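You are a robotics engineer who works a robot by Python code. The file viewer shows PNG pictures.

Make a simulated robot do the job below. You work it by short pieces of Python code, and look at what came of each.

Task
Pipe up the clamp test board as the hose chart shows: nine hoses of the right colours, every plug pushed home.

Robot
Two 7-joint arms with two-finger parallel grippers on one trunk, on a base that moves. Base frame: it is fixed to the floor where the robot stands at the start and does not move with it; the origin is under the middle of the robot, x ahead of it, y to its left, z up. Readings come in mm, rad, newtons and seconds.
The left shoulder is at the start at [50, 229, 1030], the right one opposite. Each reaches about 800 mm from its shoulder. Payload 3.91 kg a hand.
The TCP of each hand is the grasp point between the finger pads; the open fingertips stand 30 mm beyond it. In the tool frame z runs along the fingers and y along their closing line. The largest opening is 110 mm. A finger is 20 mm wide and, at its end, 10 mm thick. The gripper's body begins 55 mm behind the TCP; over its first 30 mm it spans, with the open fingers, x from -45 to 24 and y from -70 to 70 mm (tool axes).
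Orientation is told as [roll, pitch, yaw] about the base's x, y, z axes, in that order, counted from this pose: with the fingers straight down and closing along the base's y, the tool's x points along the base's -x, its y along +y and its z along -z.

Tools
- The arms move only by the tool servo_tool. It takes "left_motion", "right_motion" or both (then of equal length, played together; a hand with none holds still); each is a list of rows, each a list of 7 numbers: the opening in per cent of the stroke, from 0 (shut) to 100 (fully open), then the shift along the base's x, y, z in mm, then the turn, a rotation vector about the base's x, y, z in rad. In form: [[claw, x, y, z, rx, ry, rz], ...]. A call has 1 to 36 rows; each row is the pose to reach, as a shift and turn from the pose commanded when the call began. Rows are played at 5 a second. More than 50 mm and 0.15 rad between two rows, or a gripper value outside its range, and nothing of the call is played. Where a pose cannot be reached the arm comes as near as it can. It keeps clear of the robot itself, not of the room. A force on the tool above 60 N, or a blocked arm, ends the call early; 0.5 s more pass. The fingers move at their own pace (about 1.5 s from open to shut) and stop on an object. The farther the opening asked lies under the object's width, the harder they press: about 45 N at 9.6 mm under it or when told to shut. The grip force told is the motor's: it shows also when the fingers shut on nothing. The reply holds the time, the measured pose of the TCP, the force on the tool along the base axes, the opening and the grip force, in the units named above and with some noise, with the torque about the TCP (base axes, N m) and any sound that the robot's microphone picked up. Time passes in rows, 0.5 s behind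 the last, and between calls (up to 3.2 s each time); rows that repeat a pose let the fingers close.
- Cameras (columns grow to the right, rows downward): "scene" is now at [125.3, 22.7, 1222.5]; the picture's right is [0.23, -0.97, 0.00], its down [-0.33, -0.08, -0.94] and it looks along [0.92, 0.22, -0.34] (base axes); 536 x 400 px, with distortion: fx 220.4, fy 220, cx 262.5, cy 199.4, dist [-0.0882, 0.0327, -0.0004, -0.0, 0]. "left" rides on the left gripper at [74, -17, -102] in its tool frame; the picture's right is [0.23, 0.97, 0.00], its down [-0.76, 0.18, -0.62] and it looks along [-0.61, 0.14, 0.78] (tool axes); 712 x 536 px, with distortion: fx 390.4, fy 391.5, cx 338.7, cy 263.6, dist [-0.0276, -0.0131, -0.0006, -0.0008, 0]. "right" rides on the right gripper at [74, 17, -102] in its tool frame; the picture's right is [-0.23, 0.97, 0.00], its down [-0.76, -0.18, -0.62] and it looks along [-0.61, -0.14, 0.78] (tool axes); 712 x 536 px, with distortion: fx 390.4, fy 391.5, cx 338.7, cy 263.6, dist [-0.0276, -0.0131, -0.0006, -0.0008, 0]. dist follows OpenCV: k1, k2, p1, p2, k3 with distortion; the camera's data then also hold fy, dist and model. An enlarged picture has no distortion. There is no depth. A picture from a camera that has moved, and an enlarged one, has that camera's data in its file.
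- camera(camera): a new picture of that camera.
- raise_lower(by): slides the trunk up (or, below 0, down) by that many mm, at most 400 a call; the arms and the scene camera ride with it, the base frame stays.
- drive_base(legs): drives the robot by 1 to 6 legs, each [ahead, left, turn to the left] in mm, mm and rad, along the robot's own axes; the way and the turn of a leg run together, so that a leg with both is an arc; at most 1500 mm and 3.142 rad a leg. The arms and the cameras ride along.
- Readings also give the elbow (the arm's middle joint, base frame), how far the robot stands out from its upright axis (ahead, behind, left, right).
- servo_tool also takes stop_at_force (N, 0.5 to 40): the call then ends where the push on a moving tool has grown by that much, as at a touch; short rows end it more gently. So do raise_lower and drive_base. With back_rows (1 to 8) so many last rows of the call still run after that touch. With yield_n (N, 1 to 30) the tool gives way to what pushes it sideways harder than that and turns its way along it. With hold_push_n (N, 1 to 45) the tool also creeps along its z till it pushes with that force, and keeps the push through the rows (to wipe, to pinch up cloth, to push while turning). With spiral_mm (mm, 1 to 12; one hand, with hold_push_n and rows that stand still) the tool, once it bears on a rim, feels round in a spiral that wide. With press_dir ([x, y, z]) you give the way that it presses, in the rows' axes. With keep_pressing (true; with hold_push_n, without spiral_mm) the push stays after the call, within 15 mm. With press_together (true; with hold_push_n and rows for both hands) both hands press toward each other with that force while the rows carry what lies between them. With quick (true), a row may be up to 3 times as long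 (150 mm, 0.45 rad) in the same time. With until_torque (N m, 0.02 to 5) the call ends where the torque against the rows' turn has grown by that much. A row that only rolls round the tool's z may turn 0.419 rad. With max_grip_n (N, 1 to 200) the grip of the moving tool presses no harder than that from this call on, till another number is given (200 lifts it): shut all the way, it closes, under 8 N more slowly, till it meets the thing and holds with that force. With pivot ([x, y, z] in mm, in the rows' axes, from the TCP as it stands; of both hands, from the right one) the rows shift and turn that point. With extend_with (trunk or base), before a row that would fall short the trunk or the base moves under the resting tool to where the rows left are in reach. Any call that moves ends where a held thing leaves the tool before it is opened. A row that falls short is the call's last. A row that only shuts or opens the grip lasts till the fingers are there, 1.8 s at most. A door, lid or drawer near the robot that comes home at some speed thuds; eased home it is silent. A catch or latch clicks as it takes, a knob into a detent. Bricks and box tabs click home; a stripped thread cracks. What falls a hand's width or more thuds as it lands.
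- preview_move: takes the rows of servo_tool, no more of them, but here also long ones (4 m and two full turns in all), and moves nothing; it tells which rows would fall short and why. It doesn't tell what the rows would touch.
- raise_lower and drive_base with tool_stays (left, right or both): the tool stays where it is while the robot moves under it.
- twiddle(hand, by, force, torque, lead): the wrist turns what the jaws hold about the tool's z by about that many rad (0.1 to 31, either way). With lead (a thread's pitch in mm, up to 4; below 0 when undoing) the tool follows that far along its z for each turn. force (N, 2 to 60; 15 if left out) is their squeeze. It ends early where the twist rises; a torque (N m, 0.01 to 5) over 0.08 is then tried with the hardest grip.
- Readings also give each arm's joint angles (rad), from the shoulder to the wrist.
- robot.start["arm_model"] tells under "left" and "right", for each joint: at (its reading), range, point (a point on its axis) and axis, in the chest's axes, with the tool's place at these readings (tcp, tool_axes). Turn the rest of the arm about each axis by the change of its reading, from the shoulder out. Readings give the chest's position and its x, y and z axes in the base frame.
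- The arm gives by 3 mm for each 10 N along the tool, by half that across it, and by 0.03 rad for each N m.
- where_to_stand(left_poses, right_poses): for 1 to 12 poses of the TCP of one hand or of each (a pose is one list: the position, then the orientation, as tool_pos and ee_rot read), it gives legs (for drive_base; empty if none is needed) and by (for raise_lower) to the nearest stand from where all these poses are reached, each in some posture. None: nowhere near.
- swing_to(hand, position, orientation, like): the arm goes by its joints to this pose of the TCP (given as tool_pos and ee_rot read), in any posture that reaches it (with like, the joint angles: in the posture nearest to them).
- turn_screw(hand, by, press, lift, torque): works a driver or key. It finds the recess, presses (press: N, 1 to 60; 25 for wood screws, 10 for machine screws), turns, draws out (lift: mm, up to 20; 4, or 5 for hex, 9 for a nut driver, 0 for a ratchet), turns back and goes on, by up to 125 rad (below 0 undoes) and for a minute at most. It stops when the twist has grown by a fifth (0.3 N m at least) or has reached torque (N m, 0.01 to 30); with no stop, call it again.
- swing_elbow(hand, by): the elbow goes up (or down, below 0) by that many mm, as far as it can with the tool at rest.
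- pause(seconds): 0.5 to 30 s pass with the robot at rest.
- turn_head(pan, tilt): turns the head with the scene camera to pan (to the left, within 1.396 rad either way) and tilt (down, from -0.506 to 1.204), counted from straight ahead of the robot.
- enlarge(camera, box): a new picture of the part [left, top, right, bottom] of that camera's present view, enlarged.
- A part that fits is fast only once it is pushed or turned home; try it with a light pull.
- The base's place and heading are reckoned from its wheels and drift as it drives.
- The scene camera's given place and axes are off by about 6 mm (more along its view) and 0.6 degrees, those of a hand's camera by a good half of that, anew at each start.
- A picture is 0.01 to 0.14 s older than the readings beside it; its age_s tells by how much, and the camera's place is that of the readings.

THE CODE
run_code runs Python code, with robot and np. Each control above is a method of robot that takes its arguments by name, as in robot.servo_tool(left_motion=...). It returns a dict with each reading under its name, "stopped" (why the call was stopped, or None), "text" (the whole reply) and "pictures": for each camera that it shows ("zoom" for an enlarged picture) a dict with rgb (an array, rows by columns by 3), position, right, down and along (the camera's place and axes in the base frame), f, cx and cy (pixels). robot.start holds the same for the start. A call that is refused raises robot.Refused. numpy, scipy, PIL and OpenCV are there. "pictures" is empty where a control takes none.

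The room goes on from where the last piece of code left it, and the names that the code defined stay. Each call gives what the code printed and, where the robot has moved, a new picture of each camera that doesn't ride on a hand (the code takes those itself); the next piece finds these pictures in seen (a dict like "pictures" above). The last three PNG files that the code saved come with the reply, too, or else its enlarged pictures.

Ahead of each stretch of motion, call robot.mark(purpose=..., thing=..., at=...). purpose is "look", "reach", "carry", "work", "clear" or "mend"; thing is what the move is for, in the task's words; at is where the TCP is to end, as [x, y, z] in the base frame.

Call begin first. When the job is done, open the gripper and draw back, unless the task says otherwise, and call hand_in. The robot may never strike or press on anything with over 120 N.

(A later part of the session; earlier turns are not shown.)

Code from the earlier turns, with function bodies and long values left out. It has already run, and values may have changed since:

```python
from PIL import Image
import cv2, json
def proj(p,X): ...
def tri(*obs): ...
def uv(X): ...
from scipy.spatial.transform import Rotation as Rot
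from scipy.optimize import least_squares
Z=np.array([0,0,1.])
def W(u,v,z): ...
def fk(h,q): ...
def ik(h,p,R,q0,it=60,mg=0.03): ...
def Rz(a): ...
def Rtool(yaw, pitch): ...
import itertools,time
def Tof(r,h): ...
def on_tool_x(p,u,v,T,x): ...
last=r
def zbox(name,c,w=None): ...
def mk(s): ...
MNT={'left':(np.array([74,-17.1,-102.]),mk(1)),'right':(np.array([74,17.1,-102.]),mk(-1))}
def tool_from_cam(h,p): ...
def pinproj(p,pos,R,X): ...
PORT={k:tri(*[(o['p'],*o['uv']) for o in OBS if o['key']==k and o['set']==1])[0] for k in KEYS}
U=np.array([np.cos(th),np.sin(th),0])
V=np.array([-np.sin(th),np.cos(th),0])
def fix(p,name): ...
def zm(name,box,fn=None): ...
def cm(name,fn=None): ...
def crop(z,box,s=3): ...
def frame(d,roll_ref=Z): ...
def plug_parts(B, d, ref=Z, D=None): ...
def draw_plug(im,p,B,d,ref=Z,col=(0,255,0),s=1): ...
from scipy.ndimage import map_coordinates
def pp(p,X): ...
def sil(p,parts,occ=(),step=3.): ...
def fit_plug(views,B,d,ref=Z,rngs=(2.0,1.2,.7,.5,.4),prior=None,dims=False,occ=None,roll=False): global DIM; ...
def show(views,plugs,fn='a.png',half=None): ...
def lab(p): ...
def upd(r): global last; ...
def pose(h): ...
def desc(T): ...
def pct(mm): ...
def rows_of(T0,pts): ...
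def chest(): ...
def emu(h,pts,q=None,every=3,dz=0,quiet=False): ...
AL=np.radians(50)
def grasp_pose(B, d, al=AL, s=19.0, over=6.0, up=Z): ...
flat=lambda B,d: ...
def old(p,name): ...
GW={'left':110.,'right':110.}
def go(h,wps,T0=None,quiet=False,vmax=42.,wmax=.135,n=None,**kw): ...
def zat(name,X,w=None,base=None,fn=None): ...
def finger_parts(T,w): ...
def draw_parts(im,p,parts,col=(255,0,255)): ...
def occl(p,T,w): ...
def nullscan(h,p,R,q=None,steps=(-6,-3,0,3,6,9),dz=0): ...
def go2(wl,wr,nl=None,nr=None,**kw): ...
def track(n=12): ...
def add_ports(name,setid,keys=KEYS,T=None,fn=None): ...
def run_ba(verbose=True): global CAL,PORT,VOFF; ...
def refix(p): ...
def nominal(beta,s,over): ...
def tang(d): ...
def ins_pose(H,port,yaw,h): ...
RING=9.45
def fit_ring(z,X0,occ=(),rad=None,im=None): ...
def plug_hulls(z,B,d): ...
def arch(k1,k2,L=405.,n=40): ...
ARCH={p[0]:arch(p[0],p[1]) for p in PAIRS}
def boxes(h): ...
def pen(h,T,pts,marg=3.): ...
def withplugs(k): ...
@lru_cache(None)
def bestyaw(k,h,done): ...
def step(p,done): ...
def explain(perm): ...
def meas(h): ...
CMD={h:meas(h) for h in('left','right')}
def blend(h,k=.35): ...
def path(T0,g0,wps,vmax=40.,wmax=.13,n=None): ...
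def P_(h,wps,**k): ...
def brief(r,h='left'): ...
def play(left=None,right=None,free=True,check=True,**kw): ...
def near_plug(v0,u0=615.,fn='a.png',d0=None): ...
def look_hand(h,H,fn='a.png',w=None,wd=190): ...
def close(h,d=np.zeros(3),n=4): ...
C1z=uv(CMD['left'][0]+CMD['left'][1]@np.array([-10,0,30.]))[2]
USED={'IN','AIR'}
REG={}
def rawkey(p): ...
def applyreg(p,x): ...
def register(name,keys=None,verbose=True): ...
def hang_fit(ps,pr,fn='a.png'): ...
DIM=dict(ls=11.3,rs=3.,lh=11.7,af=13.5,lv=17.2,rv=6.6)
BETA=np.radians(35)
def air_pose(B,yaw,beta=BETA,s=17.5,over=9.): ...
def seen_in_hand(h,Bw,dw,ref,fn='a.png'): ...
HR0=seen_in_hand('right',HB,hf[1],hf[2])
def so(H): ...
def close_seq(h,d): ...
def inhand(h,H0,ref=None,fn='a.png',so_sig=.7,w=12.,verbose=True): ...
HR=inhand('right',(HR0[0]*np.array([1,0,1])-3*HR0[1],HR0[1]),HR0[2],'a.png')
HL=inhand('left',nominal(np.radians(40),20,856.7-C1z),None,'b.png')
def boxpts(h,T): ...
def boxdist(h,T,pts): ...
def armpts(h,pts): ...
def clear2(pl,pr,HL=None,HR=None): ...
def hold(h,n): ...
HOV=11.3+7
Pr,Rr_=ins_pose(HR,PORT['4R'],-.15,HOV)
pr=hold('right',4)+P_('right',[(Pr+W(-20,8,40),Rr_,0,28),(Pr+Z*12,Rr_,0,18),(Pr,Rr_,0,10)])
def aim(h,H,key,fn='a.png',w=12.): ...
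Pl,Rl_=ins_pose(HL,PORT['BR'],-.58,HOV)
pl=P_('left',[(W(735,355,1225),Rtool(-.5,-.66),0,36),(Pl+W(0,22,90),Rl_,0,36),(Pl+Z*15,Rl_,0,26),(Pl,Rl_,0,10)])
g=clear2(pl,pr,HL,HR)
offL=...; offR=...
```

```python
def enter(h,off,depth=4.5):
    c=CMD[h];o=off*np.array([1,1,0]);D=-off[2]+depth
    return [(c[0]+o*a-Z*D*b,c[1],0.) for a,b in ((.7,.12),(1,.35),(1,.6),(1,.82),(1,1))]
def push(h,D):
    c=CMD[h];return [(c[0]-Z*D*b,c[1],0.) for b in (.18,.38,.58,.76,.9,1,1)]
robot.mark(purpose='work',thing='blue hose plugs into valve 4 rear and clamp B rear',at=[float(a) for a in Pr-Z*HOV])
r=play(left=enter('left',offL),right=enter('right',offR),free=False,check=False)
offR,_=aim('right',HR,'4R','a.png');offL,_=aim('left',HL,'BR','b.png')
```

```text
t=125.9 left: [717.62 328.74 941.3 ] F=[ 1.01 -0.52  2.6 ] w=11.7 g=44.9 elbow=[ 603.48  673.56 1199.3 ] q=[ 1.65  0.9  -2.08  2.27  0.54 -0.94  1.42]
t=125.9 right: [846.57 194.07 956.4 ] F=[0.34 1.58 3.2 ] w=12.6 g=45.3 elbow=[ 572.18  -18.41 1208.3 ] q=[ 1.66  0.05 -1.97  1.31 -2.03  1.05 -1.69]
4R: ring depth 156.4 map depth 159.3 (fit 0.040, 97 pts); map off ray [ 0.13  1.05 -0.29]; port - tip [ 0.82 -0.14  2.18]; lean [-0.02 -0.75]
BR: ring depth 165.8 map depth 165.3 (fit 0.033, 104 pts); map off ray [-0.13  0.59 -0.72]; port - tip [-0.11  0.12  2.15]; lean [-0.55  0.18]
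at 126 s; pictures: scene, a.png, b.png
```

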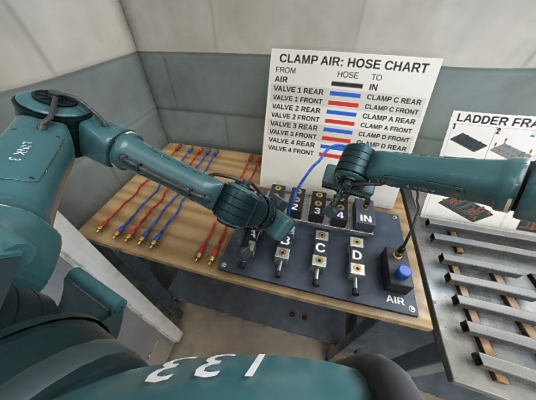

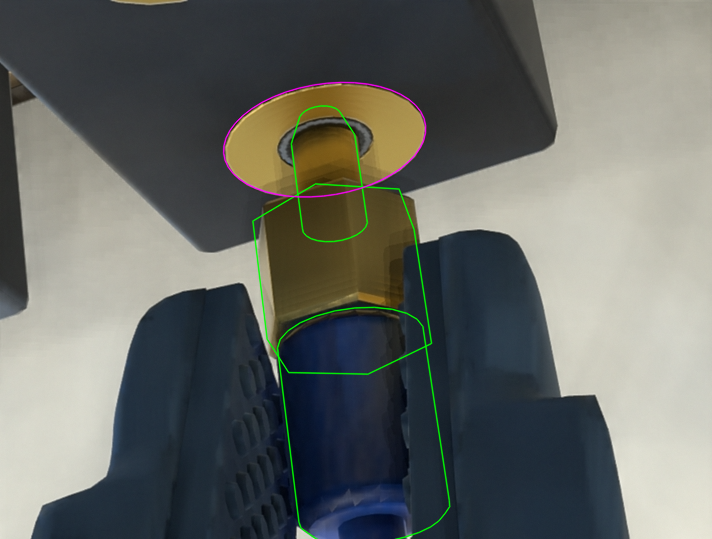

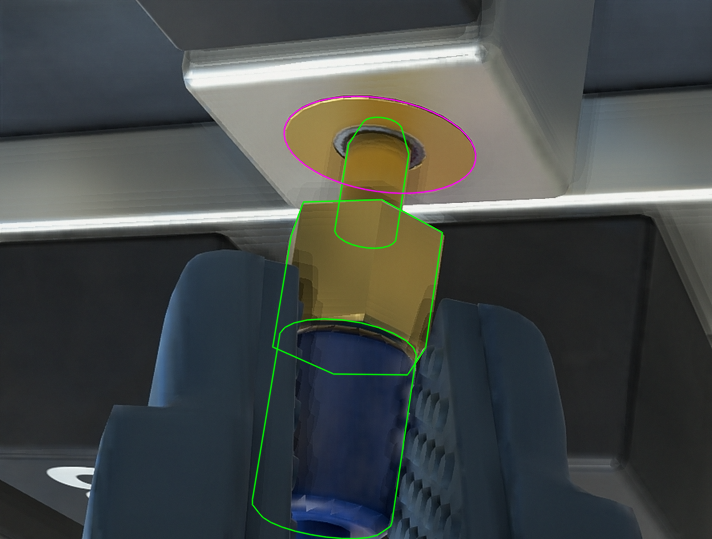

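```python
r=play(right=push('right',14.5),free=False,check=False,stop_at_force=30)
r=play(left=push('left',14.5),free=False,check=False,stop_at_force=30)
offR,_=aim('right',HR,'4R','a.png');offL,_=aim('left',HL,'BR','b.png')
```

```text
t=127.4 right: [845.94 194.08 947.4 ] F=[-3.54  0.24 14.1 ] w=12.6 g=45.5 elbow=[ 570.26  -22.91 1204.4 ] q=[ 1.64  0.04 -1.98  1.3  -2.05  1.03 -1.68]
    ['heard: snap']
t=129.0 left: [717.63 329.69 932.2 ] F=[ 2.41  2.66 12.2 ] w=11.7 g=45.0 elbow=[ 604.87  670.54 1191.8 ] q=[ 1.61  0.89 -2.08  2.25  0.49 -0.94  1.43]
    ['heard: snap']
4R: ring depth 151.9 map depth 154.6 (fit 0.029, 64 pts); map off ray [0.22 0.51 0.13]; port - tip [ 0.37 -0.14 10.58]; lean [-0.53 -0.72]
BR: ring depth 162.3 map depth 162.1 (fit 0.014, 62 pts); map off ray [ 0.09  0.65 -0.45]; port - tip [ 0.29 -0.04 11.  ]; lean [-1.15  0.26]
at 129 s; pictures: scene, a.png, b.png
```

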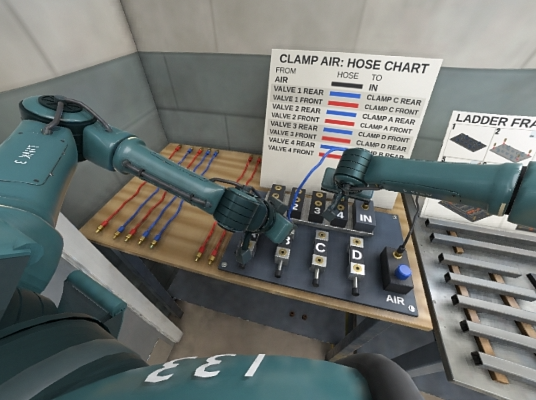

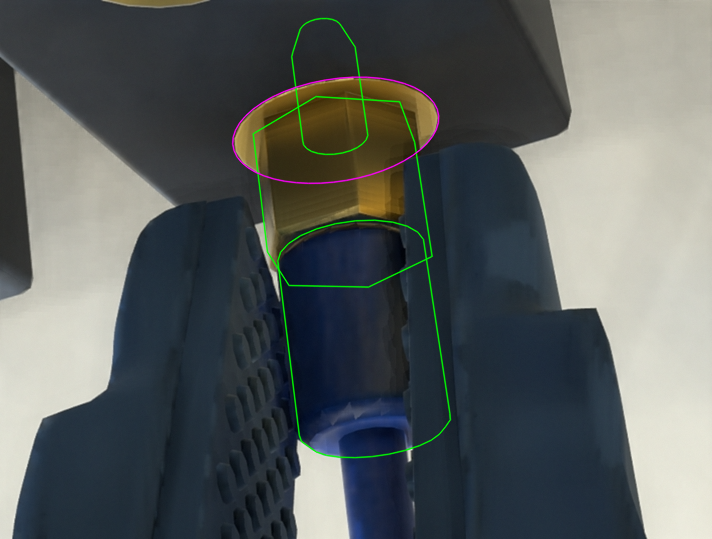

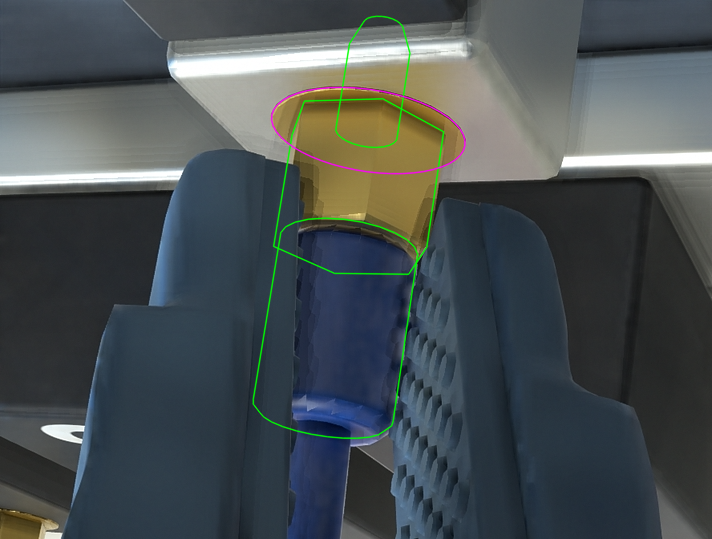

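```python
USED|={'4R','BR'}
lc=cm('left');Tl=tool_from_cam('left',lc['raw'])
print('body corners',[on_tool_x(lc,*pt,Tl,24) for pt in [(60,283),(622,368)]])
qh=np.array([2.5,.59,-1.62,1.81,1.89,-1.49,1.03])
for dz in (0,70):
  for p,R in [(W(680,290,1490),Rtool(-.45,-.7)),(W(680,290,1490),Rtool(-.45,-.9)),(W(760,480,1470),Rtool(-.15,-.7)),(W(610,350,1350),Rtool(-1.2,-.65))]:
    print(dz,uv(p));nullscan('left',p,R,qh,steps=(-3,0,3),dz=dz)
nullscan('right',W(765,240,1170),Rtool(.15,-BETA),steps=(-3,0,3));
```

```text
body corners [array([ 24.  , -53.2 , -57.18]), array([ 24.  ,  53.44, -56.22])]
0 [ 680.  290. 1490.]
   -3 [ 490.73  571.82 1456.53] [ 2.73  0.43 -1.72  1.27  2.08 -1.63  0.67] 0.000
   0 [ 512.52  568.97 1444.96] [ 2.63  0.43 -1.55  1.27  1.96 -1.71  0.71] 0.000
   3 [ 533.3   562.55 1432.74] [ 2.54  0.42 -1.39  1.27  1.84 -1.8   0.74] 0.000
0 [ 680.  290. 1490.]
   -3 [ 486.47  601.82 1447.25] [ 2.75  0.53 -1.69  1.48  1.94 -1.46  0.78] 0.000
   0 [ 510.13  598.19 1435.14] [ 2.64  0.53 -1.53  1.48  1.83 -1.55  0.81] 0.000
   3 [ 532.8   590.93 1422.34] [ 2.53  0.52 -1.37  1.48  1.73 -1.65  0.83] 0.000
0 [ 760.  480. 1470.]
   -3 [ 490.71  659.96 1409.54] [ 2.73  0.75 -1.86  1.29  1.85 -1.71  0.55] 0.000
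   0 [ 508.64  659.68 1397.37] [ 2.62  0.76 -1.68  1.29  1.76 -1.79  0.57] 0.000
   3 [ 526.25  656.46 1385.66] [ 2.52  0.76 -1.51  1.29  1.66 -1.86  0.58] 0.000
0 [ 610.  350. 1350.]
   -3 [ 510.11  707.05 1344.28] [ 2.51  0.98 -1.54  1.94  2.31 -1.43  0.17] 0.000
   0 [ 528.23  702.01 1331.21] [ 2.37  0.97 -1.37  1.94  2.25 -1.49  0.22] 0.000
   3 [ 546.48  694.54 1317.8 ] [ 2.23  0.95 -1.21  1.94  2.2  -1.56  0.27] 0.000
70 [ 680.  290. 1490.]
   -3 [ 502.58  606.36 1506.02] [ 2.68  0.55 -1.73  1.59  2.02 -1.5   0.82] 0.000
   0 [ 526.32  603.71 1491.19] [ 2.57  0.56 -1.57  1.59  1.93 -1.59  0.86] 0.000
   3 [ 549.03  597.26 1475.6 ] [ 2.45  0.55 -1.41  1.59  1.83 -1.68  0.89] 0.000
70 [ 680.  290. 1490.]
   -3 [ 495.54  629.85 1497.49] [ 2.71  0.63 -1.73  1.77  1.86 -1.35  0.94] 0.000
   0 [ 520.19  626.92 1482.61] [ 2.59  0.64 -1.57  1.77  1.78 -1.45  0.96] 0.000
   3 [ 543.81  620.36 1467.01] [ 2.46  0.63 -1.41  1.77  1.69 -1.55  0.98] 0.000
70 [ 760.  480. 1470.]
   -3 [ 490.83  696.64 1444.5 ] [ 2.69  0.91 -1.88  1.59  1.8  -1.61  0.68] 0.000
   0 [ 508.11  696.3  1430.55] [ 2.57  0.92 -1.71  1.59  1.73 -1.69  0.7 ] 0.000
   3 [ 524.95  693.61 1417.03] [ 2.45  0.93 -1.53  1.59  1.66 -1.77  0.71] 0.000
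70 [ 610.  350. 1350.]
   -3 [ 507.64  727.18 1383.41] [ 2.43  1.09 -1.6   2.16  2.22 -1.29  0.2 ] 0.000
   0 [ 522.32  723.8  1369.77] [ 2.29  1.09 -1.43  2.16  2.17 -1.35  0.24] 0.000
   3 [ 537.29  718.58 1355.73] [ 2.14  1.07 -1.27  2.16  2.13 -1.41  0.28] 0.000
   -3 [ 514.2   -38.61 1358.95] [ 2.16  0.15 -1.83  1.59 -1.54  1.12 -1.99] 0.000
   0 [ 528.32  -47.85 1330.4 ] [ 2.04  0.17 -1.7   1.59 -1.65  1.24 -2.  ] 0.000
   3 [ 540.81  -52.28 1299.97] [ 1.93  0.18 -1.56  1.59 -1.76  1.35 -2.01] 0.000
at 129 s; pictures: none, as the robot has not moved
```

```python
def boxes(h):
    s=-1 if h=='left' else 1
    return np.array([[-10,10,-24,24,-55,30],[-45,24,-57,57,-125,-55],[-45,45,-45,45,-230,-125],[24,92,17*s-20,17*s+20,-135,-85]],float)
def release(h,wps,up=6.,w=25.,back=42.):
    c=CMD[h];T=(c[0]+Z*up,c[1])
    return [(c[0]+Z*up*.7,c[1],0.),(*T,18.),(*T,w)]+path(T,w,[(T[0]-back*c[1][:,2],c[1],w,24)]+wps)
f=near_plug(523.5,617)
def pick_wps(f,w=26.,dv=0.,al=AL):
    d=f[1]*np.array([1,1,0]);d/=np.linalg.norm(d)
    if abs(d@V)<.07: Bc=W(f[0]@U,(f[0]+18*f[1])@V+dv,856.7);d=U
    else: Bc=f[0]*np.array([1,1,0])+Z*856.7+V*dv
    Pg,Rg=grasp_pose(Bc,d,al=al,s=17.5,over=6.1)
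    return [(Pg+W(2,-2,38),Rg,w,32),(Pg+Z*8,Rg,w,16),(Pg,Rg,w,6)],Pg
wp,Pg=pick_wps(f,25)
pl=release('left',[(W(685,420,1000),Rtool(-.3,-.1),25),(W(668,490,965),Rtool(-.08,.55),25)]+wp)
pr=release('right',[(W(745,175,1075),Rtool(.05,-.6),34),(W(660,110,1160),Rtool(.25,-.6),42)],up=7)
emu('left',pl);emu('right',pr,every=5);clear2(pl,pr)
```

```text
plug [616.79 523.54 856.5 ] [1.   0.01 0.  ] 0.108 [array([616.79, 523.54]), array([616.78, 523.53]), array([616.78, 523.53])]
0 [717.78 329.02 928.69] elbow [ 602.32  672.32 1192.24] [ 1.62  0.89 -2.09  2.24  0.52 -0.92  1.41] err 0.001
3 [713.25 330.99 936.42] elbow [ 599.53  675.95 1196.12] [ 1.64  0.91 -2.08  2.27  0.54 -0.94  1.41] err 0.000
6 [691.41 358.84 975.73] elbow [ 579.91  695.75 1229.24] [ 1.83  0.99 -2.08  2.36  0.9  -1.02  1.28] err 0.000
9 [686.8  406.53 998.39] elbow [ 567.77  702.08 1255.47] [ 1.98  1.01 -2.07  2.23  1.48 -1.21  1.06] err 0.000
12 [679.38 448.72 993.04] elbow [ 569.03  701.64 1252.67] [ 1.97  1.01 -2.09  2.02  1.83 -1.4   0.89] err 0.000
15 [668.76 487.74 966.85] elbow [ 580.47  694.01 1234.99] [ 1.86  0.98 -2.15  1.78  2.06 -1.58  0.77] err 0.000
18 [652.4  522.16 910.86] elbow [ 598.17  677.73 1195.33] [ 1.65  0.91 -2.22  1.5   2.22 -1.69  0.61] err 0.000
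21 [650.85 523.69 878.39] elbow [ 604.04  669.63 1179.91] [ 1.57  0.88 -2.23  1.45  2.21 -1.64  0.56] err 0.000
22 [650.85 523.69 877.54] elbow [ 604.23  669.34 1179.47] [ 1.57  0.87 -2.23  1.44  2.21 -1.64  0.56] err 0.000
0 [846.35 194.09 944.48] elbow [ 569.78  -16.   1203.42] [ 1.63  0.04 -1.98  1.28 -2.05  1.03 -1.69] err 0.000
5 [816.88 197.42 988.23] elbow [ 562.9   -34.63 1235.54] [ 1.73  0.1  -1.94  1.47 -2.01  1.12 -1.65] err 0.000
10 [ 684.89  133.9  1137.04] elbow [ 464.46 -163.26 1317.62] [ 2.07  0.6  -1.75  2.09 -1.71  1.19 -1.96] err 0.000
12 [ 660.  110. 1160.] elbow [ 432.33 -190.57 1318.11] [ 2.12  0.73 -1.71  2.17 -1.62  1.21 -2.08] err 0.000
gap [32, 32, 32, 33, 37, 45, 68, 88, 111, 143, 180, 215, 240, 254, 269, 287, 314, 338, 353, 358, 362, 363, 363] | left elbow v max 702
at 129 s; pictures: a.png
```

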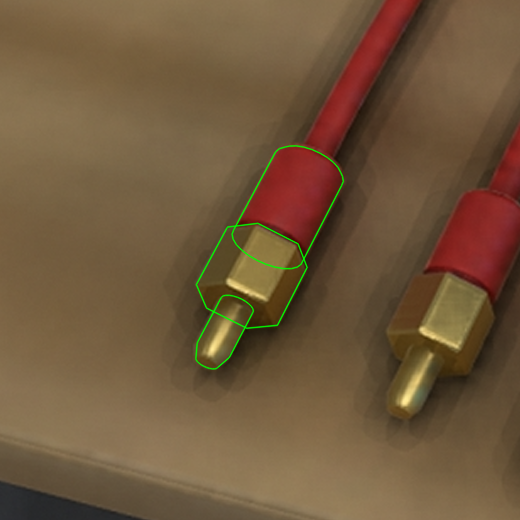

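```python
def campic(h,T):
    R=T[1]@MNT[h][1];return dict(position=T[0]+T[1]@MNT[h][0],right=R[:,0],down=R[:,1],along=R[:,2],f=390.4,cx=338.7,cy=263.6)
READY=(W(650,140,1195),Rtool(.45,-.55),44)
print(pp(campic('right',READY),[W(785,228,1110),W(785,228,1140)]),pp(campic('right',READY),[READY[0]+READY[1]@np.array([x,y,30]) for x in(10,) for y in(-22,22)]))
pr=release('right',[(W(745,180,1085),Rtool(.08,-.6),34),READY],up=7)
clear2(pl,pr)
robot.mark(purpose='clear',thing='blue hose, valve 4 rear to clamp B rear',at=[float(a) for a in pl[11][0]])
robot.mark(purpose='reach',thing='red hose for valve 4 front, near plug',at=[float(a) for a in Pg])
r=play(left=pl,right=pr)
look_hand('left',nominal(np.radians(40),18.5,6.1));cm('right','b.png');zm('scene',[230,110,440,300],'c.png');
```

```text
[[391.59 218.79]
 [398.26 254.5 ]] [[276.35 193.84]
 [391.91 169.24]]
gap [32, 32, 32, 33, 37, 43, 65, 86, 102, 126, 150, 182, 213, 233, 252, 273, 295, 319, 332, 339, 343, 345, 345] | left elbow v max 702
t=134.0 left: [650.47 524.7  878.6 ] F=[0.64 0.62 0.2 ] w=25.2 g=0.0 elbow=[ 604.31  673.62 1178.3 ] q=[ 1.54  0.89 -2.19  1.45  2.19 -1.64  0.57]
    off command [ 0.03 -0.01  0.55]
t=134.0 right: [ 649.71  140.59 1195.9 ] F=[-1.29  0.43  0.5 ] w=44.3 g=0.1 elbow=[ 443.68 -179.5  1332.8 ] q=[ 2.14  0.67 -1.62  2.1  -1.44  1.23 -2.31]
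    off command [-0.43  1.12  0.36]
at 134 s; pictures: scene, a.png, b.png, c.png
```

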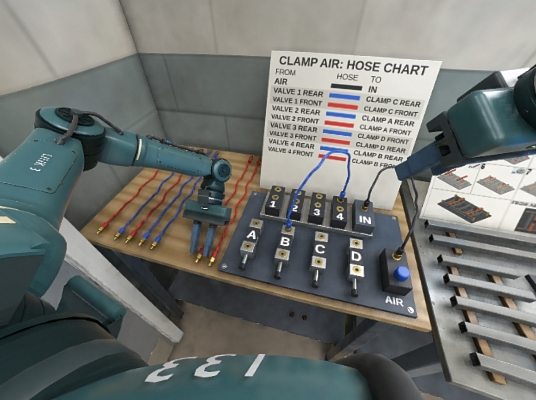

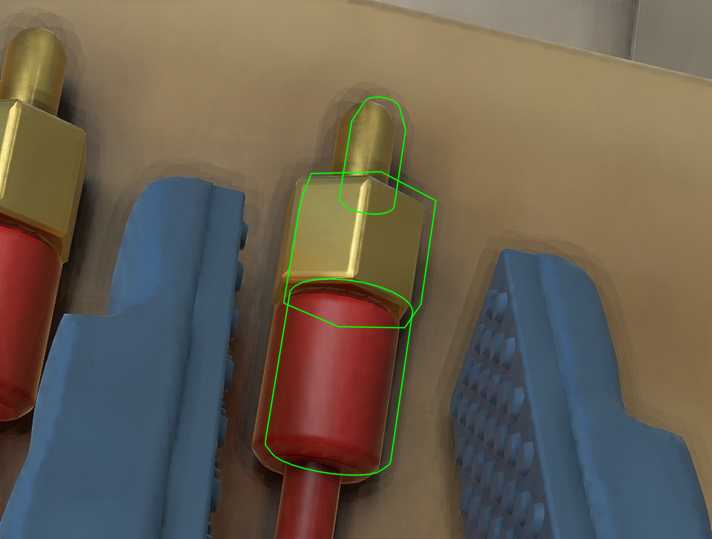

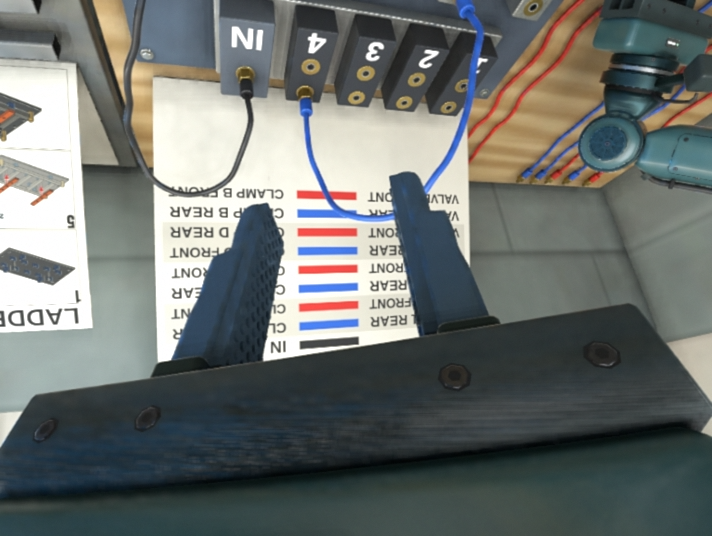

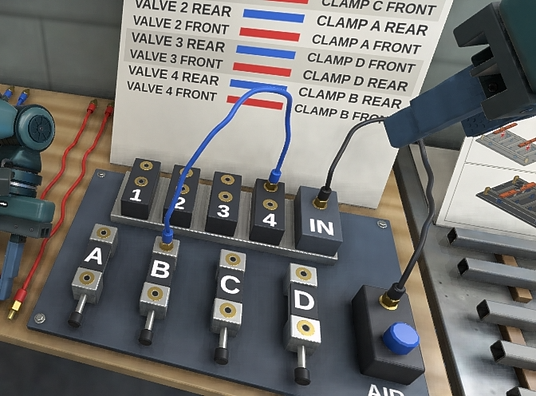

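```python
r=play(left=close('left',W(0,-.7,-.4)),check=False)
C1z=uv(CMD['left'][0]+CMD['left'][1]@np.array([-10,0,30.]))[2];print('C1z',C1z)
HANG=(W(674,245,1478),Rtool(-.45,-.68),0)
c=CMD['left'];vl=c[0]@V
pl=P_('left',[(c[0]+W(4,0,35),c[1],0,25),(W(725,vl-2,1010),Rtool(0,.58),0),(W(795,vl-5,1150),Rtool(0,.15),0),(W(805,vl-12,1250),Rtool(0,-.2),0,20),(W(765,vl-50,1400),Rtool(-.12,-.5),0,34),(W(722,385,1468),Rtool(-.28,-.62),0,32),(*HANG,30)])
print(len(pl));q,mx,me=emu('left',pl,every=6);print(mx)
robot.mark(purpose='carry',thing='red hose for valve 4 front',at=[float(a) for a in HANG[0]])
r=play(left=pl)
r=upd(robot.pause(seconds=22))
rb=cm('right','b.png')
def still(px,n=3,fn='a.png'):
    ims=[]
    for i in range(n):
        upd(robot.pause(seconds=.5));ims.append(zm('scene',zbox('scene',px,89))['rgb'])
    Image.fromarray(np.hstack(ims)).save(fn)
px=proj(cm('scene'),W(786,197,1125));print(px);still(px)
```

```text
t=135.4 left: [650.35 523.09 878.  ] F=[ 0.03 -0.1   2.1 ] w=12.2 g=45.0 elbow=[ 607.5   668.55 1177.6 ] q=[ 1.53  0.88 -2.19  1.44  2.19 -1.64  0.57]
    off command [-0.46  0.16  1.05]
C1z 850.7822148505004
29
0 [650.9  523.04 884.05] elbow [ 604.65  673.21 1182.41] [ 1.55  0.88 -2.19  1.45  2.19 -1.65  0.58] err 0.000
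6 [ 758.48  520.   1066.46] elbow [ 585.24  685.07 1269.96] [ 1.98  0.93 -2.05  1.45  2.08 -1.79  0.66] err 0.000
12 [ 804.05  513.97 1218.92] elbow [ 555.9   689.48 1325.12] [ 2.28  0.92 -1.94  1.47  1.9  -1.75  0.7 ] err 0.000
18 [ 767.29  475.79 1394.53] elbow [ 522.44  672.1  1385.73] [ 2.56  0.82 -1.78  1.43  1.86 -1.8   0.68] err 0.000
24 [ 701.41  331.41 1474.28] elbow [ 515.34  595.5  1442.71] [ 2.64  0.52 -1.63  1.34  1.96 -1.73  0.74] err 0.000
28 [ 674.  245. 1478.] elbow [ 515.45  542.46 1459.51] [ 2.63  0.34 -1.58  1.28  1.99 -1.65  0.79] err 0.000
690.6561856595076
t=141.8 left: [ 672.3   244.47 1477.2 ] F=[ 0.19  0.06 -0.1 ] w=12.2 g=45.0 elbow=[ 515.14  541.87 1457.5 ] q=[ 2.63  0.34 -1.58  1.28  1.98 -1.66  0.79]
    off command [-1.43 -0.94  0.26]
[364.21 146.73]
at 165 s; pictures: scene, b.png, a.png
```

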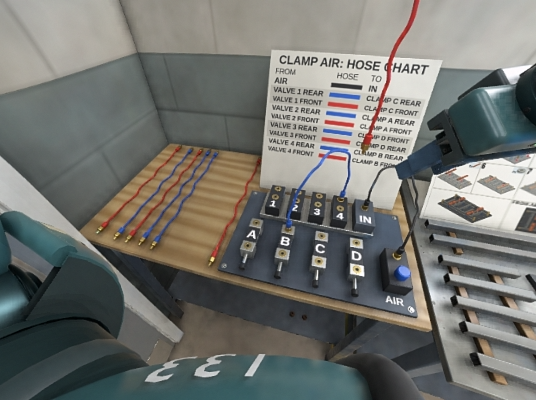

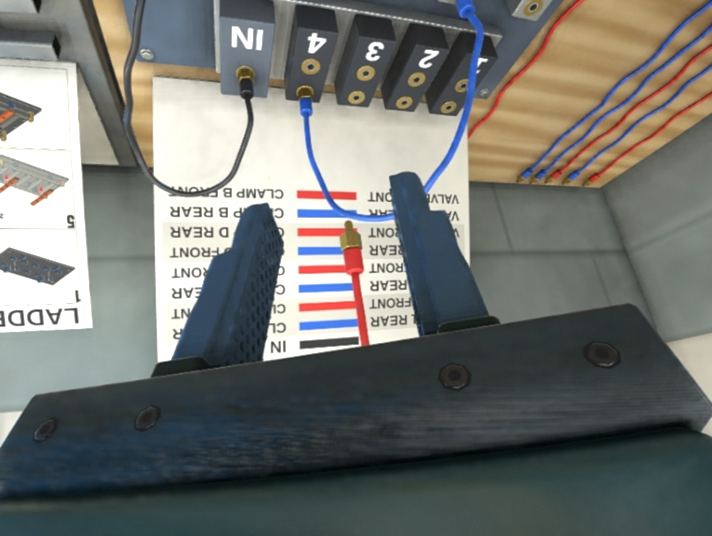

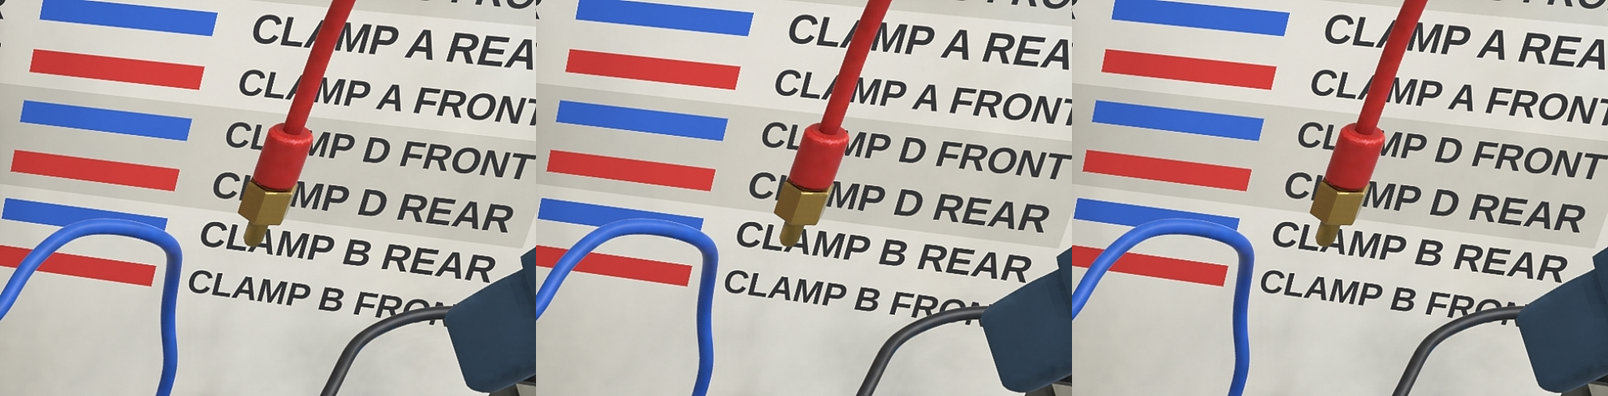

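```python
hf=hang_fit((368,145),(351,249))
def cmask(rgb,col):
    f=rgb.astype(float);r,g,b=f[...,0],f[...,1],f[...,2]
    if col=='blue': return (b>r*1.7)&(b>g*1.35)&(b>90)
    if col=='red': return (r>g*2)&(r>b*2)&(r>80)
    return (f.max(2)<75)&(f.max(2)-f.min(2)<18)
from scipy.ndimage import distance_transform_edt
def trace(k,col,views,cap=(30,15,8,4)):
    A=ARCH[k].copy();n=len(A);ds=405/(n-1);DT=[distance_transform_edt(~cmask(p['rgb'],col)) for p in views]
    t=np.linspace(0,1,n);Bs=np.stack([np.sin(np.pi*t)**2*np.cos(np.pi*j*t) for j in range(7)],1);x=np.zeros(21)
    def cur(x): return A+Bs@x.reshape(7,3)
    for c in cap:
        def res(x):
            X=cur(x);r=[]
            for p,D in zip(views,DT):
                q=proj(p,X);sc=p['f']/((X-p['position'])@p['along']);ok=(q[:,0]>0)&(q[:,1]>0)&(q[:,0]<D.shape[1]-1)&(q[:,1]<D.shape[0]-1)
                d=map_coordinates(D,[q[:,1],q[:,0]],order=1,mode='nearest')/sc*ok;r.append(c*np.sqrt(np.log1p((d/c)**2)))
            r.append((np.linalg.norm(np.diff(X,axis=0),axis=1)-ds)*3);r.append(np.diff(X,2,axis=0).ravel()*1.5);r.append(x*.03);return np.concatenate(r)
        x=least_squares(res,x,diff_step=None,x_scale=10,max_nfev=60).x
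    return cur(x)
def draw_arches(views,keys,fn='b.png'):
    ims=[]
    for p in views:
        im=p['rgb'].copy()
        for k in keys:
            for q in proj(p,ARCH[k]): cv2.circle(im,tuple(int(round(a)) for a in q),1,(0,255,0),-1)
        ims.append(cv2.resize(im,(712,536)))
    Image.fromarray(np.hstack(ims)).save(fn)
vs=[zm('scene',[230,110,440,300]),cm('right')]
ARCH['4R']=trace('4R','blue',vs);ARCH['IN']=trace('IN','black',vs,cap=(60,30,15,8,4));draw_arches(vs,['4R','IN'])
for k in('4R','IN'): print(k,np.array([uv(a) for a in ARCH[k][::5]]).round().T)
```

```text
scene registered on ['AF', 'AR', 'BF', 'CF', 'CR', 'DF', 'DR', '1F', '1R', '3F', '3R', '4F'] [-0.   -0.08  0.05  0.04 -0.05  0.19] rms 0.07
right registered on ['1R', '2F', '2R', '3F', '3R', '4F'] [-0.33 -0.61  0.59 -0.16 -0.78 -0.09] rms 0.04
rough [ 779.76  192.89 1134.01] [0.8, 0.8]
   [ 779.47  193.1  1122.94] [0.33 0.12 0.94] 0.075
   [ 779.46  193.13 1122.98] [0.33 0.12 0.94] 0.080
   [ 777.8   192.53 1123.91] [0.13 0.04 0.99] 0.090
4R [[ 863.  863.  860.  839.  805.  771.  749.  736.  735.]
 [ 194.  194.  201.  224.  259.  285.  305.  315.  319.]
 [ 938.  989. 1039. 1077. 1084. 1059. 1018.  971.  922.]]
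IN [[ 845.  846.  839.  814.  782.  747.  722.  718.  716.]
 [ 129.  129.  131.  122.   85.   57.   56.   62.   59.]
 [ 938.  989. 1040. 1083. 1095. 1074. 1030.  979.  928.]]
at 165 s; pictures: a.png, b.png
```

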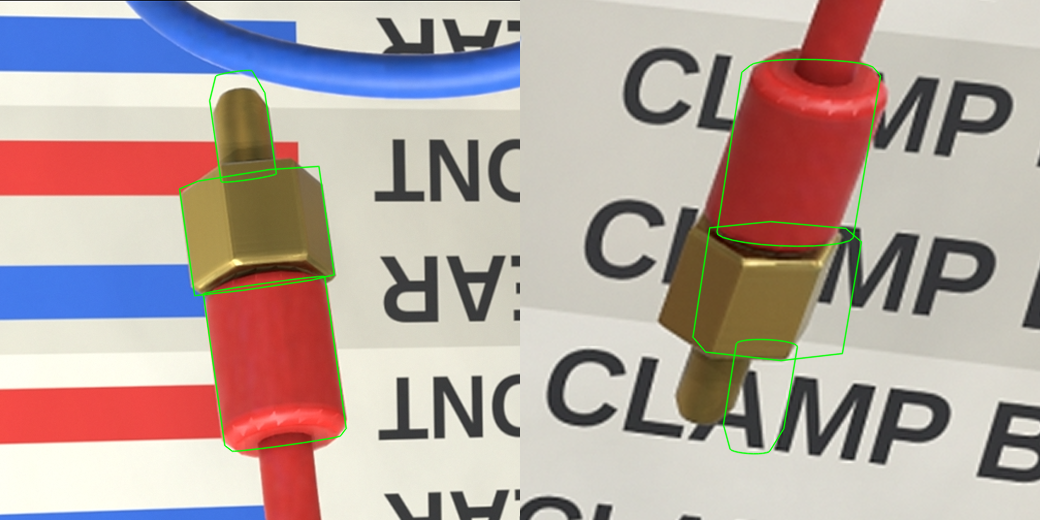

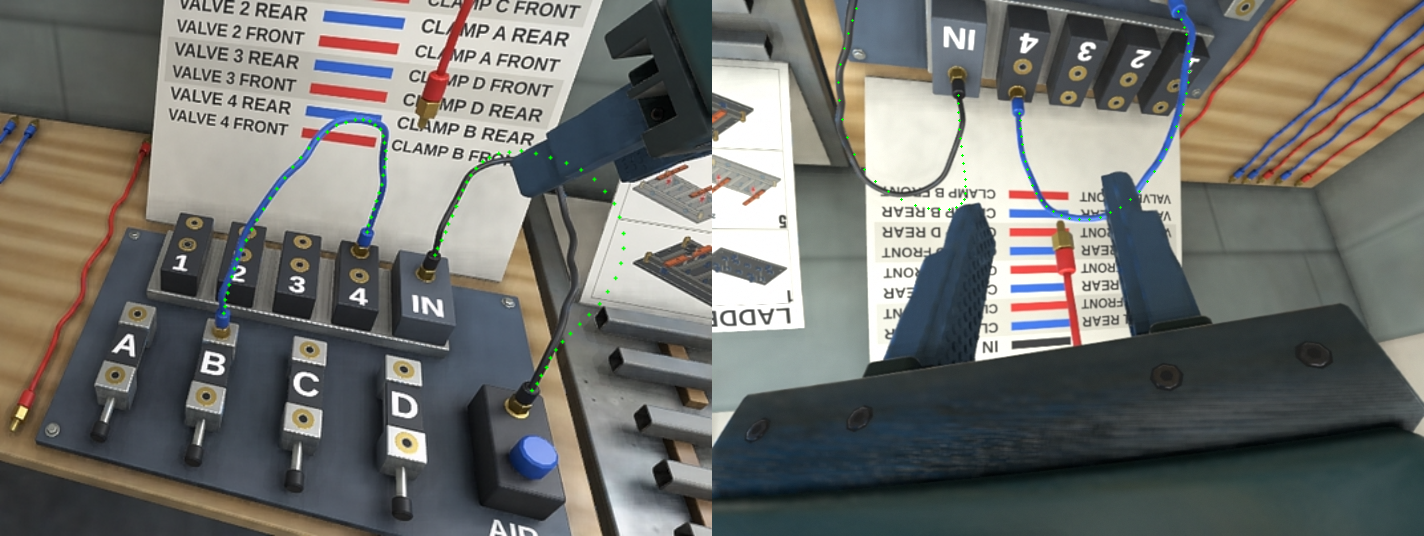

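```python
COL='red'
def feat(p,kind):
    k='F'+kind
    if k not in p:
        f=cv2.GaussianBlur(p['rgb'].astype(np.float32),(0,0),1.0);s=f.sum(2)+30;r,g,b=f[...,0],f[...,1],f[...,2]
        p[k]={'brass':np.maximum((g-b)/s,0.0),'red':np.maximum((r-g)/s,0),'blue':np.maximum((b-g)/s,0)}[kind]
    return p[k]
def fit_plug(views,B,d,ref=Z,rngs=(2.0,1.2,.7,.5,.4),prior=None,occ=None,roll=False):
    B0=np.array(B,float);a0,b0,d0=frame(np.array(d,float),ref)
    def unpack(x):
        R=Rot.from_rotvec(x[3]*a0+x[4]*b0+x[5]*d0).as_matrix();return B0+x[:3],R@d0,R@a0
    x=np.zeros(6)
    for rg in rngs:
        parts=plug_parts(*unpack(x));M=[]
        for vi_,p in enumerate(views):
            sc=p['f']/((B0-p['position'])@p['along']);N=max(3,int(rg*sc));ts=np.arange(-N,N+.01,.5)
            S_=sil(p,parts,occ[vi_] if occ else (),step=max(2,sc*.7))
            if not S_: continue
            X=np.array([s[4] for s in S_]);Nn=np.array([s[5] for s in S_]);G=X[:,None]+ts[None,:,None]*Nn[:,None];sl=np.array([s[0]==2 for s in S_])
            c=np.where(sl[:,None],*[map_coordinates(feat(p,k),[G[...,1],G[...,0]],order=1,mode='nearest') for k in(COL,'brass')])
            g=-np.gradient(c,axis=1)*np.exp(-.5*(ts/N/1.2)**2);j=g.argmax(1);gm=np.maximum(g.max(1),0);w=np.zeros(len(gm))
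            for m in(sl,~sl):
                if m.any(): w[m]=np.clip(gm[m]/(np.percentile(gm[m],65)+1e-9),0,1)**1.5
            M.append((p,np.array([s[:3] for s in S_]),np.array([s[3] for s in S_]),X+ts[j,None]*Nn,Nn,w/sc))
        def res(x):
            parts=plug_parts(*unpack(x));off=np.cumsum([0]+[len(a) for a in parts]);al=np.vstack(parts);r=[]
            for p,I,t,Y,Nn,w in M:
                q=pp(p,al);xa=q[off[I[:,0]]+I[:,1]];xb=q[off[I[:,0]]+I[:,2]]
                r.append((((xa+t[:,None]*(xb-xa))-Y)*Nn).sum(1)*w/.25)
            r.append(x[:3]/5);r.append(x[3:5]/.3);r.append([x[5]/(.3 if roll else .005)])
            if prior: r.append(prior(*unpack(x)[:2]))
            return np.concatenate(r)
        s=least_squares(res,x,loss='soft_l1',x_scale=np.r_[1,1,1,.05,.05,.05]);x=s.x
    B,d,a=unpack(x);n=sum(len(m[2]) for m in M);ww=np.concatenate([m[5]/m[5].max() for m in M])
    return B,d,a,float(np.sum(np.abs(s.fun[:n]))*.25/ww.sum())
def hang_fit(ps,pr,fn='a.png',reg=True):
    if reg: register('scene');register('right')
    sb,rb=applyreg(cm('scene'),REG['scene']),applyreg(cm('right'),REG['right'])
    X,e=tri((sb,*ps),(rb,*pr));print('rough',uv(X),e)
    a=applyreg(zat('right',X,110),REG['right']);b=applyreg(zat('scene',X,50),REG['scene']);fs=[]
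    for ro in (0,20,40):
        ref=Rz(np.radians(ro))@U
        f=fit_plug([a,b],X-11*Z,Z,ref,roll=True,rngs=(5,4,3,2),prior=lambda B,d:np.repeat(d[:2]/.003,10))
        fs.append(fit_plug([a,b],*f[:3],roll=True,rngs=(1.5,1,.7,.5,.4),prior=lambda B,d:np.repeat(d[:2]/.04,4)))
    f=min(fs,key=lambda f:f[3])
    for g in fs: print('  ',uv(g[0]),uv(g[1]),'%.3f'%g[3])
    show([a,b],[f],fn,half=28);return f
hf=hang_fit((368,145),(351,249),reg=False)
ARCH['IN']=arch('IN','AIR')
```

```text
rough [ 779.76  192.89 1134.01] [0.8, 0.8]
   [ 786.41  195.61 1121.02] [0.01 0.   1.  ] 0.087
   [ 786.42  195.62 1121.01] [0.01 0.   1.  ] 0.092
   [ 786.41  195.61 1121.02] [0.01 0.   1.  ] 0.092
at 165 s; pictures: a.png
```

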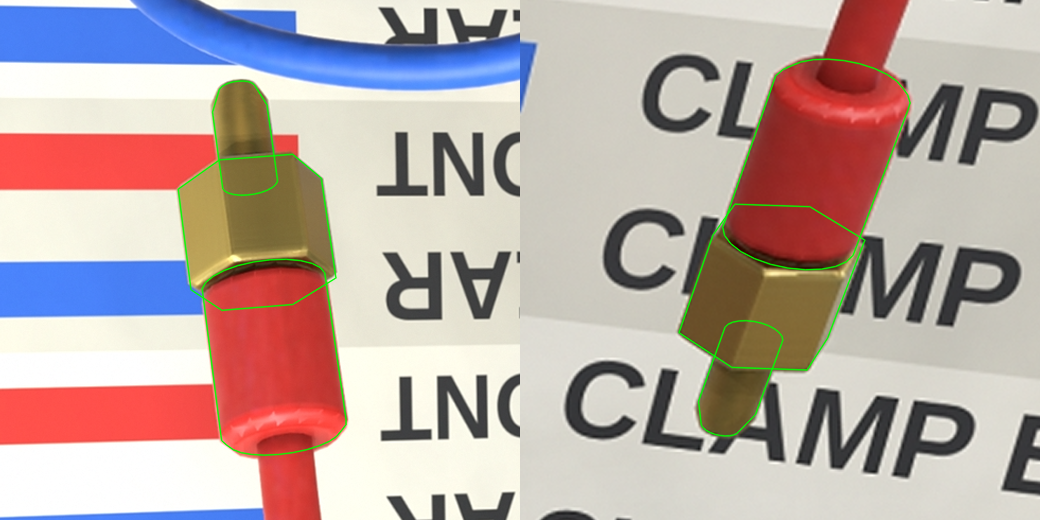

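```python
def air_grab(hf,yaw,thing,via=(),beta=BETA,s=17.5,over=9.):
    Pg,Rg,hd=air_pose(hf[0],yaw,beta,s,over)
    pr=P_('right',list(via)+[(Pg-hd*55+Z*14,Rg,40,30),(Pg,Rg,34,20)])
    clear2(hold('left',1),pr)
    robot.mark(purpose='reach',thing=thing,at=[float(a) for a in Pg])
    play(right=pr)
    H0=seen_in_hand('right',hf[0],hf[1],hf[2]);print('s,over',so(H0[:2]),'y',H0[0][1]);return H0
def air_close(H0,beta=BETA,s=17.5,over=9.):
    s0_,o0=so(H0[:2]);R=CMD['right'][1];b=np.radians(tang(H0[1]));fw=np.array([-np.cos(b),0,np.sin(b)])
    ds=s-s0_ if abs(s-s0_)>1.2 else 0;do=over-o0 if abs(over-o0)>1.5 else 0
    dt=ds*H0[1]+do*fw+np.array([0,H0[0][1] if abs(H0[0][1])>1 else 0,0])
    play(right=close_seq('right',R@dt),check=False)
    return inhand('right',((H0[0]-dt)*np.array([1,0,1]),H0[1]),H0[2],'a.png')
HR0=air_grab(hf,.17,'red hose for valve 4 front, hanging plug')
```

```text
gap [119, 113, 96, 85, 78, 76, 76, 76] | left elbow v max 540
t=167.6 right: [ 771.1   190.77 1158.  ] F=[-0.31  0.32 -0.1 ] w=33.6 g=0.0 elbow=[ 515.14  -86.37 1327.3 ] q=[ 2.04  0.31 -1.75  1.68 -1.66  1.17 -2.06]
    off command [ 0.59 -1.24  0.37]
right no ports
by map   [ 7.53  0.24 39.15] 35.6
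by image [ 8.26  0.68 37.94] 35.6 0.052
s,over (17.35908906498037, 9.587549788333556) y 0.46097420742613315
at 168 s; pictures: scene, a.png
```

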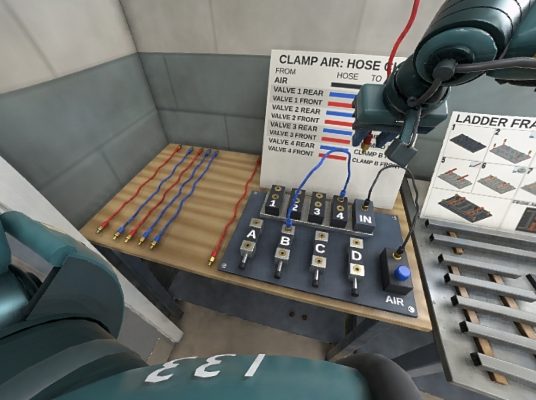

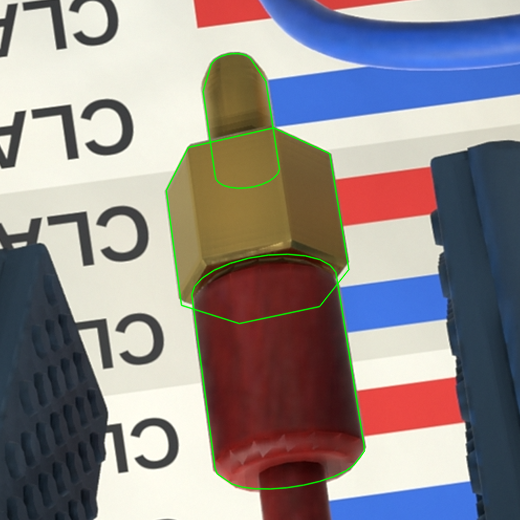

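```python
HR=air_close(HR0)
HL=inhand('left',nominal(np.radians(40),18,856.7-C1z),None,'b.png')
DONE=['IN','4R']
def archgap(h,pts,H=None):
    out={}
    for k in DONE:
        A=withplugs(k);d=[]
        for p,R,g in pts:
            pn=pen(h,(p,R),A,0).max();d.append(-pn if pn>0 else boxdist(h,(p,R),A))
        out[k]=(int(min(d))-3,int(np.argmin(d)),int(d[-1])-3)
    print(h,'arch gap (min,row,end)',out,'rows',len(pts))
Pr,Rr_=ins_pose(HR,PORT['4F'],.15,HOV);Pl,Rl_=ins_pose(HL,PORT['BF'],-.35,HOV)
pr=hold('right',2)+P_('right',[(Pr+W(-38,-8,100),Rr_,0,30),(Pr+W(-5,0,28),Rr_,0,22),(Pr,Rr_,0,12)])
pl=P_('left',[(W(700,345,1340),Rtool(-.45,-.62),0,38),(Pl+W(25,35,210),Rtool(-.35,-.62),0,42),(Pl+W(0,5,60),Rl_,0,36),(Pl+Z*15,Rl_,0,24),(Pl,Rl_,0,10)])
g=clear2(pl,pr,HL,HR);emu('left',pl,every=4);archgap('left',pl);archgap('right',pr)
```

```text
t=169.2 right: [ 771.2   191.12 1157.9 ] F=[ 0.32 -0.   -0.2 ] w=12.8 g=44.5 elbow=[ 517.21  -87.91 1327.8 ] q=[ 2.04  0.31 -1.75  1.68 -1.66  1.17 -2.06]
    off command [ 0.67  0.05 -0.02]
right in hand [ 8.04 -0.01 38.3 ] ang 35.9 s,over [17.3   9.75] (prior [17.36  9.59] ) res [0.06 0.06 0.06]
left in hand [ 6.67 -0.02 40.47] ang 40.1 s,over [18.74  6.02] (prior [18.    5.92] ) res [0.05 0.05 0.05]
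gap [70, 59, 67, 88, 106, 112, 110, 106, 107, 104, 97, 87, 77, 73, 76, 78, 75, 75, 75] | left elbow v max 699
span [330, 315, 303, 305, 311, 310, 302, 292, 283, 273, 262, 247, 231, 219, 211, 207, 207, 207, 207]
0 [ 676.79  253.29 1471.12] elbow [ 517.63  549.69 1452.03] [ 2.62  0.37 -1.58  1.31  1.98 -1.66  0.79] err 0.001
4 [ 699.52  339.07 1362.2 ] elbow [ 532.19  652.28 1389.44] [ 2.52  0.75 -1.64  1.78  1.92 -1.55  0.83] err 0.000
8 [ 677.67  359.65 1203.21] elbow [ 536.38  697.48 1334.16] [ 2.39  0.95 -1.8   2.3   1.65 -1.35  1.17] err 0.000
12 [ 648.33  341.61 1053.92] elbow [ 577.3   633.29 1355.42] [ 2.33  0.69 -2.28  2.51  1.04 -1.05  1.79] err 0.049
16 [643.52 325.91 955.04] elbow [ 634.17  547.17 1317.54] [ 2.07  0.41 -2.51  2.5   0.5  -1.14  2.3 ] err 0.000
18 [643.52 325.91 947.23] elbow [ 637.92  544.65 1309.94] [ 2.04  0.4  -2.52  2.49  0.47 -1.15  2.31] err 0.000
left arch gap (min,row,end) {'IN': (230, 16, 230), '4R': (58, 17, 58)} rows 19
right arch gap (min,row,end) {'IN': (15, 10, 15), '4R': (13, 8, 21)} rows 13
at 169 s; pictures: scene, a.png, b.png
```

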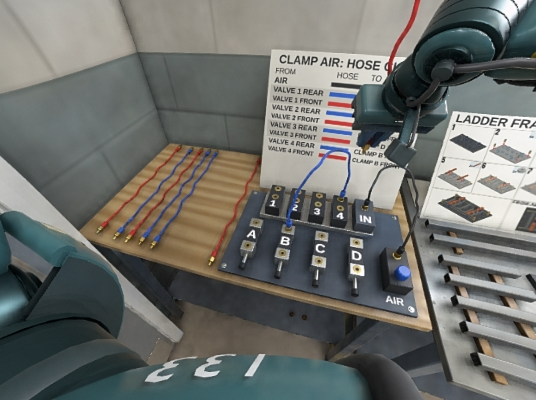

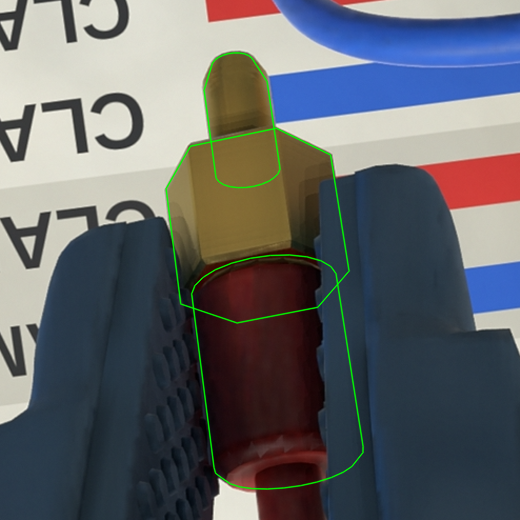

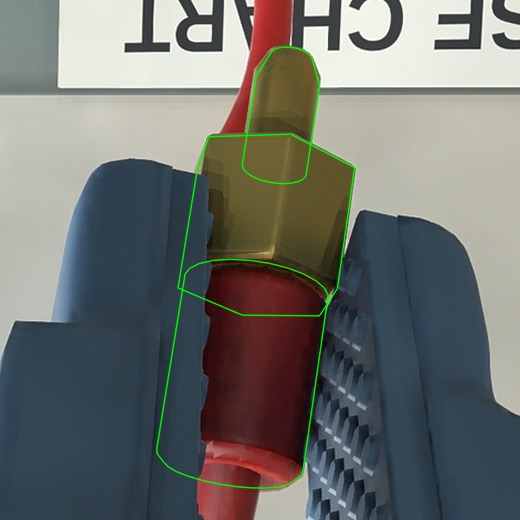

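```python
Pl,Rl_=ins_pose(HL,PORT['BF'],-.1,HOV)
pl=P_('left',[(W(700,335,1340),Rtool(-.35,-.58),0,38),(Pl+W(35,18,200),Rtool(-.15,-.48),0,42),(Pl+W(10,2,65),Rtool(-.1,-.62),0,36),(Pl+Z*15,Rl_,0,24),(Pl,Rl_,0,10)])
g=clear2(pl,pr,HL,HR);q,mx,me=emu('left',pl,every=3);archgap('left',pl)
if g>18 and me<.005:
    robot.mark(purpose='carry',thing='red hose, plugs to valve 4 front and clamp B front',at=[float(a) for a in Pr])
    r=play(left=pl,right=pr)
    offR,_=aim('right',HR,'4F','a.png');offL,_=aim('left',HL,'BF','b.png')
```

```text
gap [69, 57, 66, 86, 99, 99, 94, 84, 70, 63, 60, 56, 53, 55, 65, 62, 62, 62] | left elbow v max 656
span [329, 312, 298, 297, 299, 291, 278, 265, 253, 242, 230, 218, 208, 205, 206, 207, 207, 207]
0 [ 676.7   253.39 1470.34] elbow [ 517.49  549.33 1452.2 ] [ 2.62  0.37 -1.58  1.31  1.98 -1.66  0.79] err 0.001
3 [ 697.37  322.59 1386.1 ] elbow [ 530.91  625.65 1410.25] [ 2.55  0.64 -1.65  1.66  1.94 -1.6   0.88] err 0.000
6 [ 694.91  337.34 1268.48] elbow [ 543.76  654.32 1376.4 ] [ 2.46  0.77 -1.76  2.    1.84 -1.48  1.14] err 0.000
9 [ 675.85  338.64 1137.38] elbow [ 570.13  648.42 1350.63] [ 2.32  0.76 -1.93  2.28  1.59 -1.34  1.53] err 0.000
12 [ 655.07  324.02 1026.04] elbow [ 619.04  593.44 1319.64] [ 2.09  0.58 -2.12  2.45  1.07 -1.3   2.04] err 0.000
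15 [642.35 320.82 955.72] elbow [ 651.22  546.3  1268.13] [ 1.87  0.43 -2.27  2.45  0.7  -1.43  2.32] err 0.000
17 [642.35 320.82 947.23] elbow [ 653.32  543.52 1261.5 ] [ 1.85  0.42 -2.29  2.44  0.67 -1.43  2.33] err 0.000
left arch gap (min,row,end) {'IN': (209, 12, 217), '4R': (58, 13, 62)} rows 18
t=173.3 left: [641.8  319.98 947.6 ] F=[ 0.16 -0.16 -0.4 ] w=12.2 g=45.1 elbow=[ 655.28  549.75 1248.2 ] q=[ 1.81  0.45 -2.25  2.44  0.66 -1.46  2.3 ]
    off command [ 0.05 -0.34  0.37]
t=173.3 right: [812.58 191.73 963.6 ] F=[ 0.25 -0.13 -0.4 ] w=12.8 g=45.0 elbow=[ 556.67  -66.19 1228.3 ] q=[ 1.7   0.2  -1.98  1.55 -2.08  0.91 -1.86]
    off command [ 0.41  0.28 -0.24]
4F: ring depth 159.1 map depth 161.5 (fit 0.044, 111 pts); map off ray [ 0.14 -0.23  0.21]; port - tip [-1.5  -0.02 -6.3 ]; lean [ 0.04 -0.08]
BF: ring depth 169.2 map depth 169.2 (fit 0.020, 113 pts); map off ray [-0.33  0.49 -0.55]; port - tip [ 0.25 -0.12 -6.81]; lean [0.01 0.12]
at 173 s; pictures: scene, a.png, b.png
```

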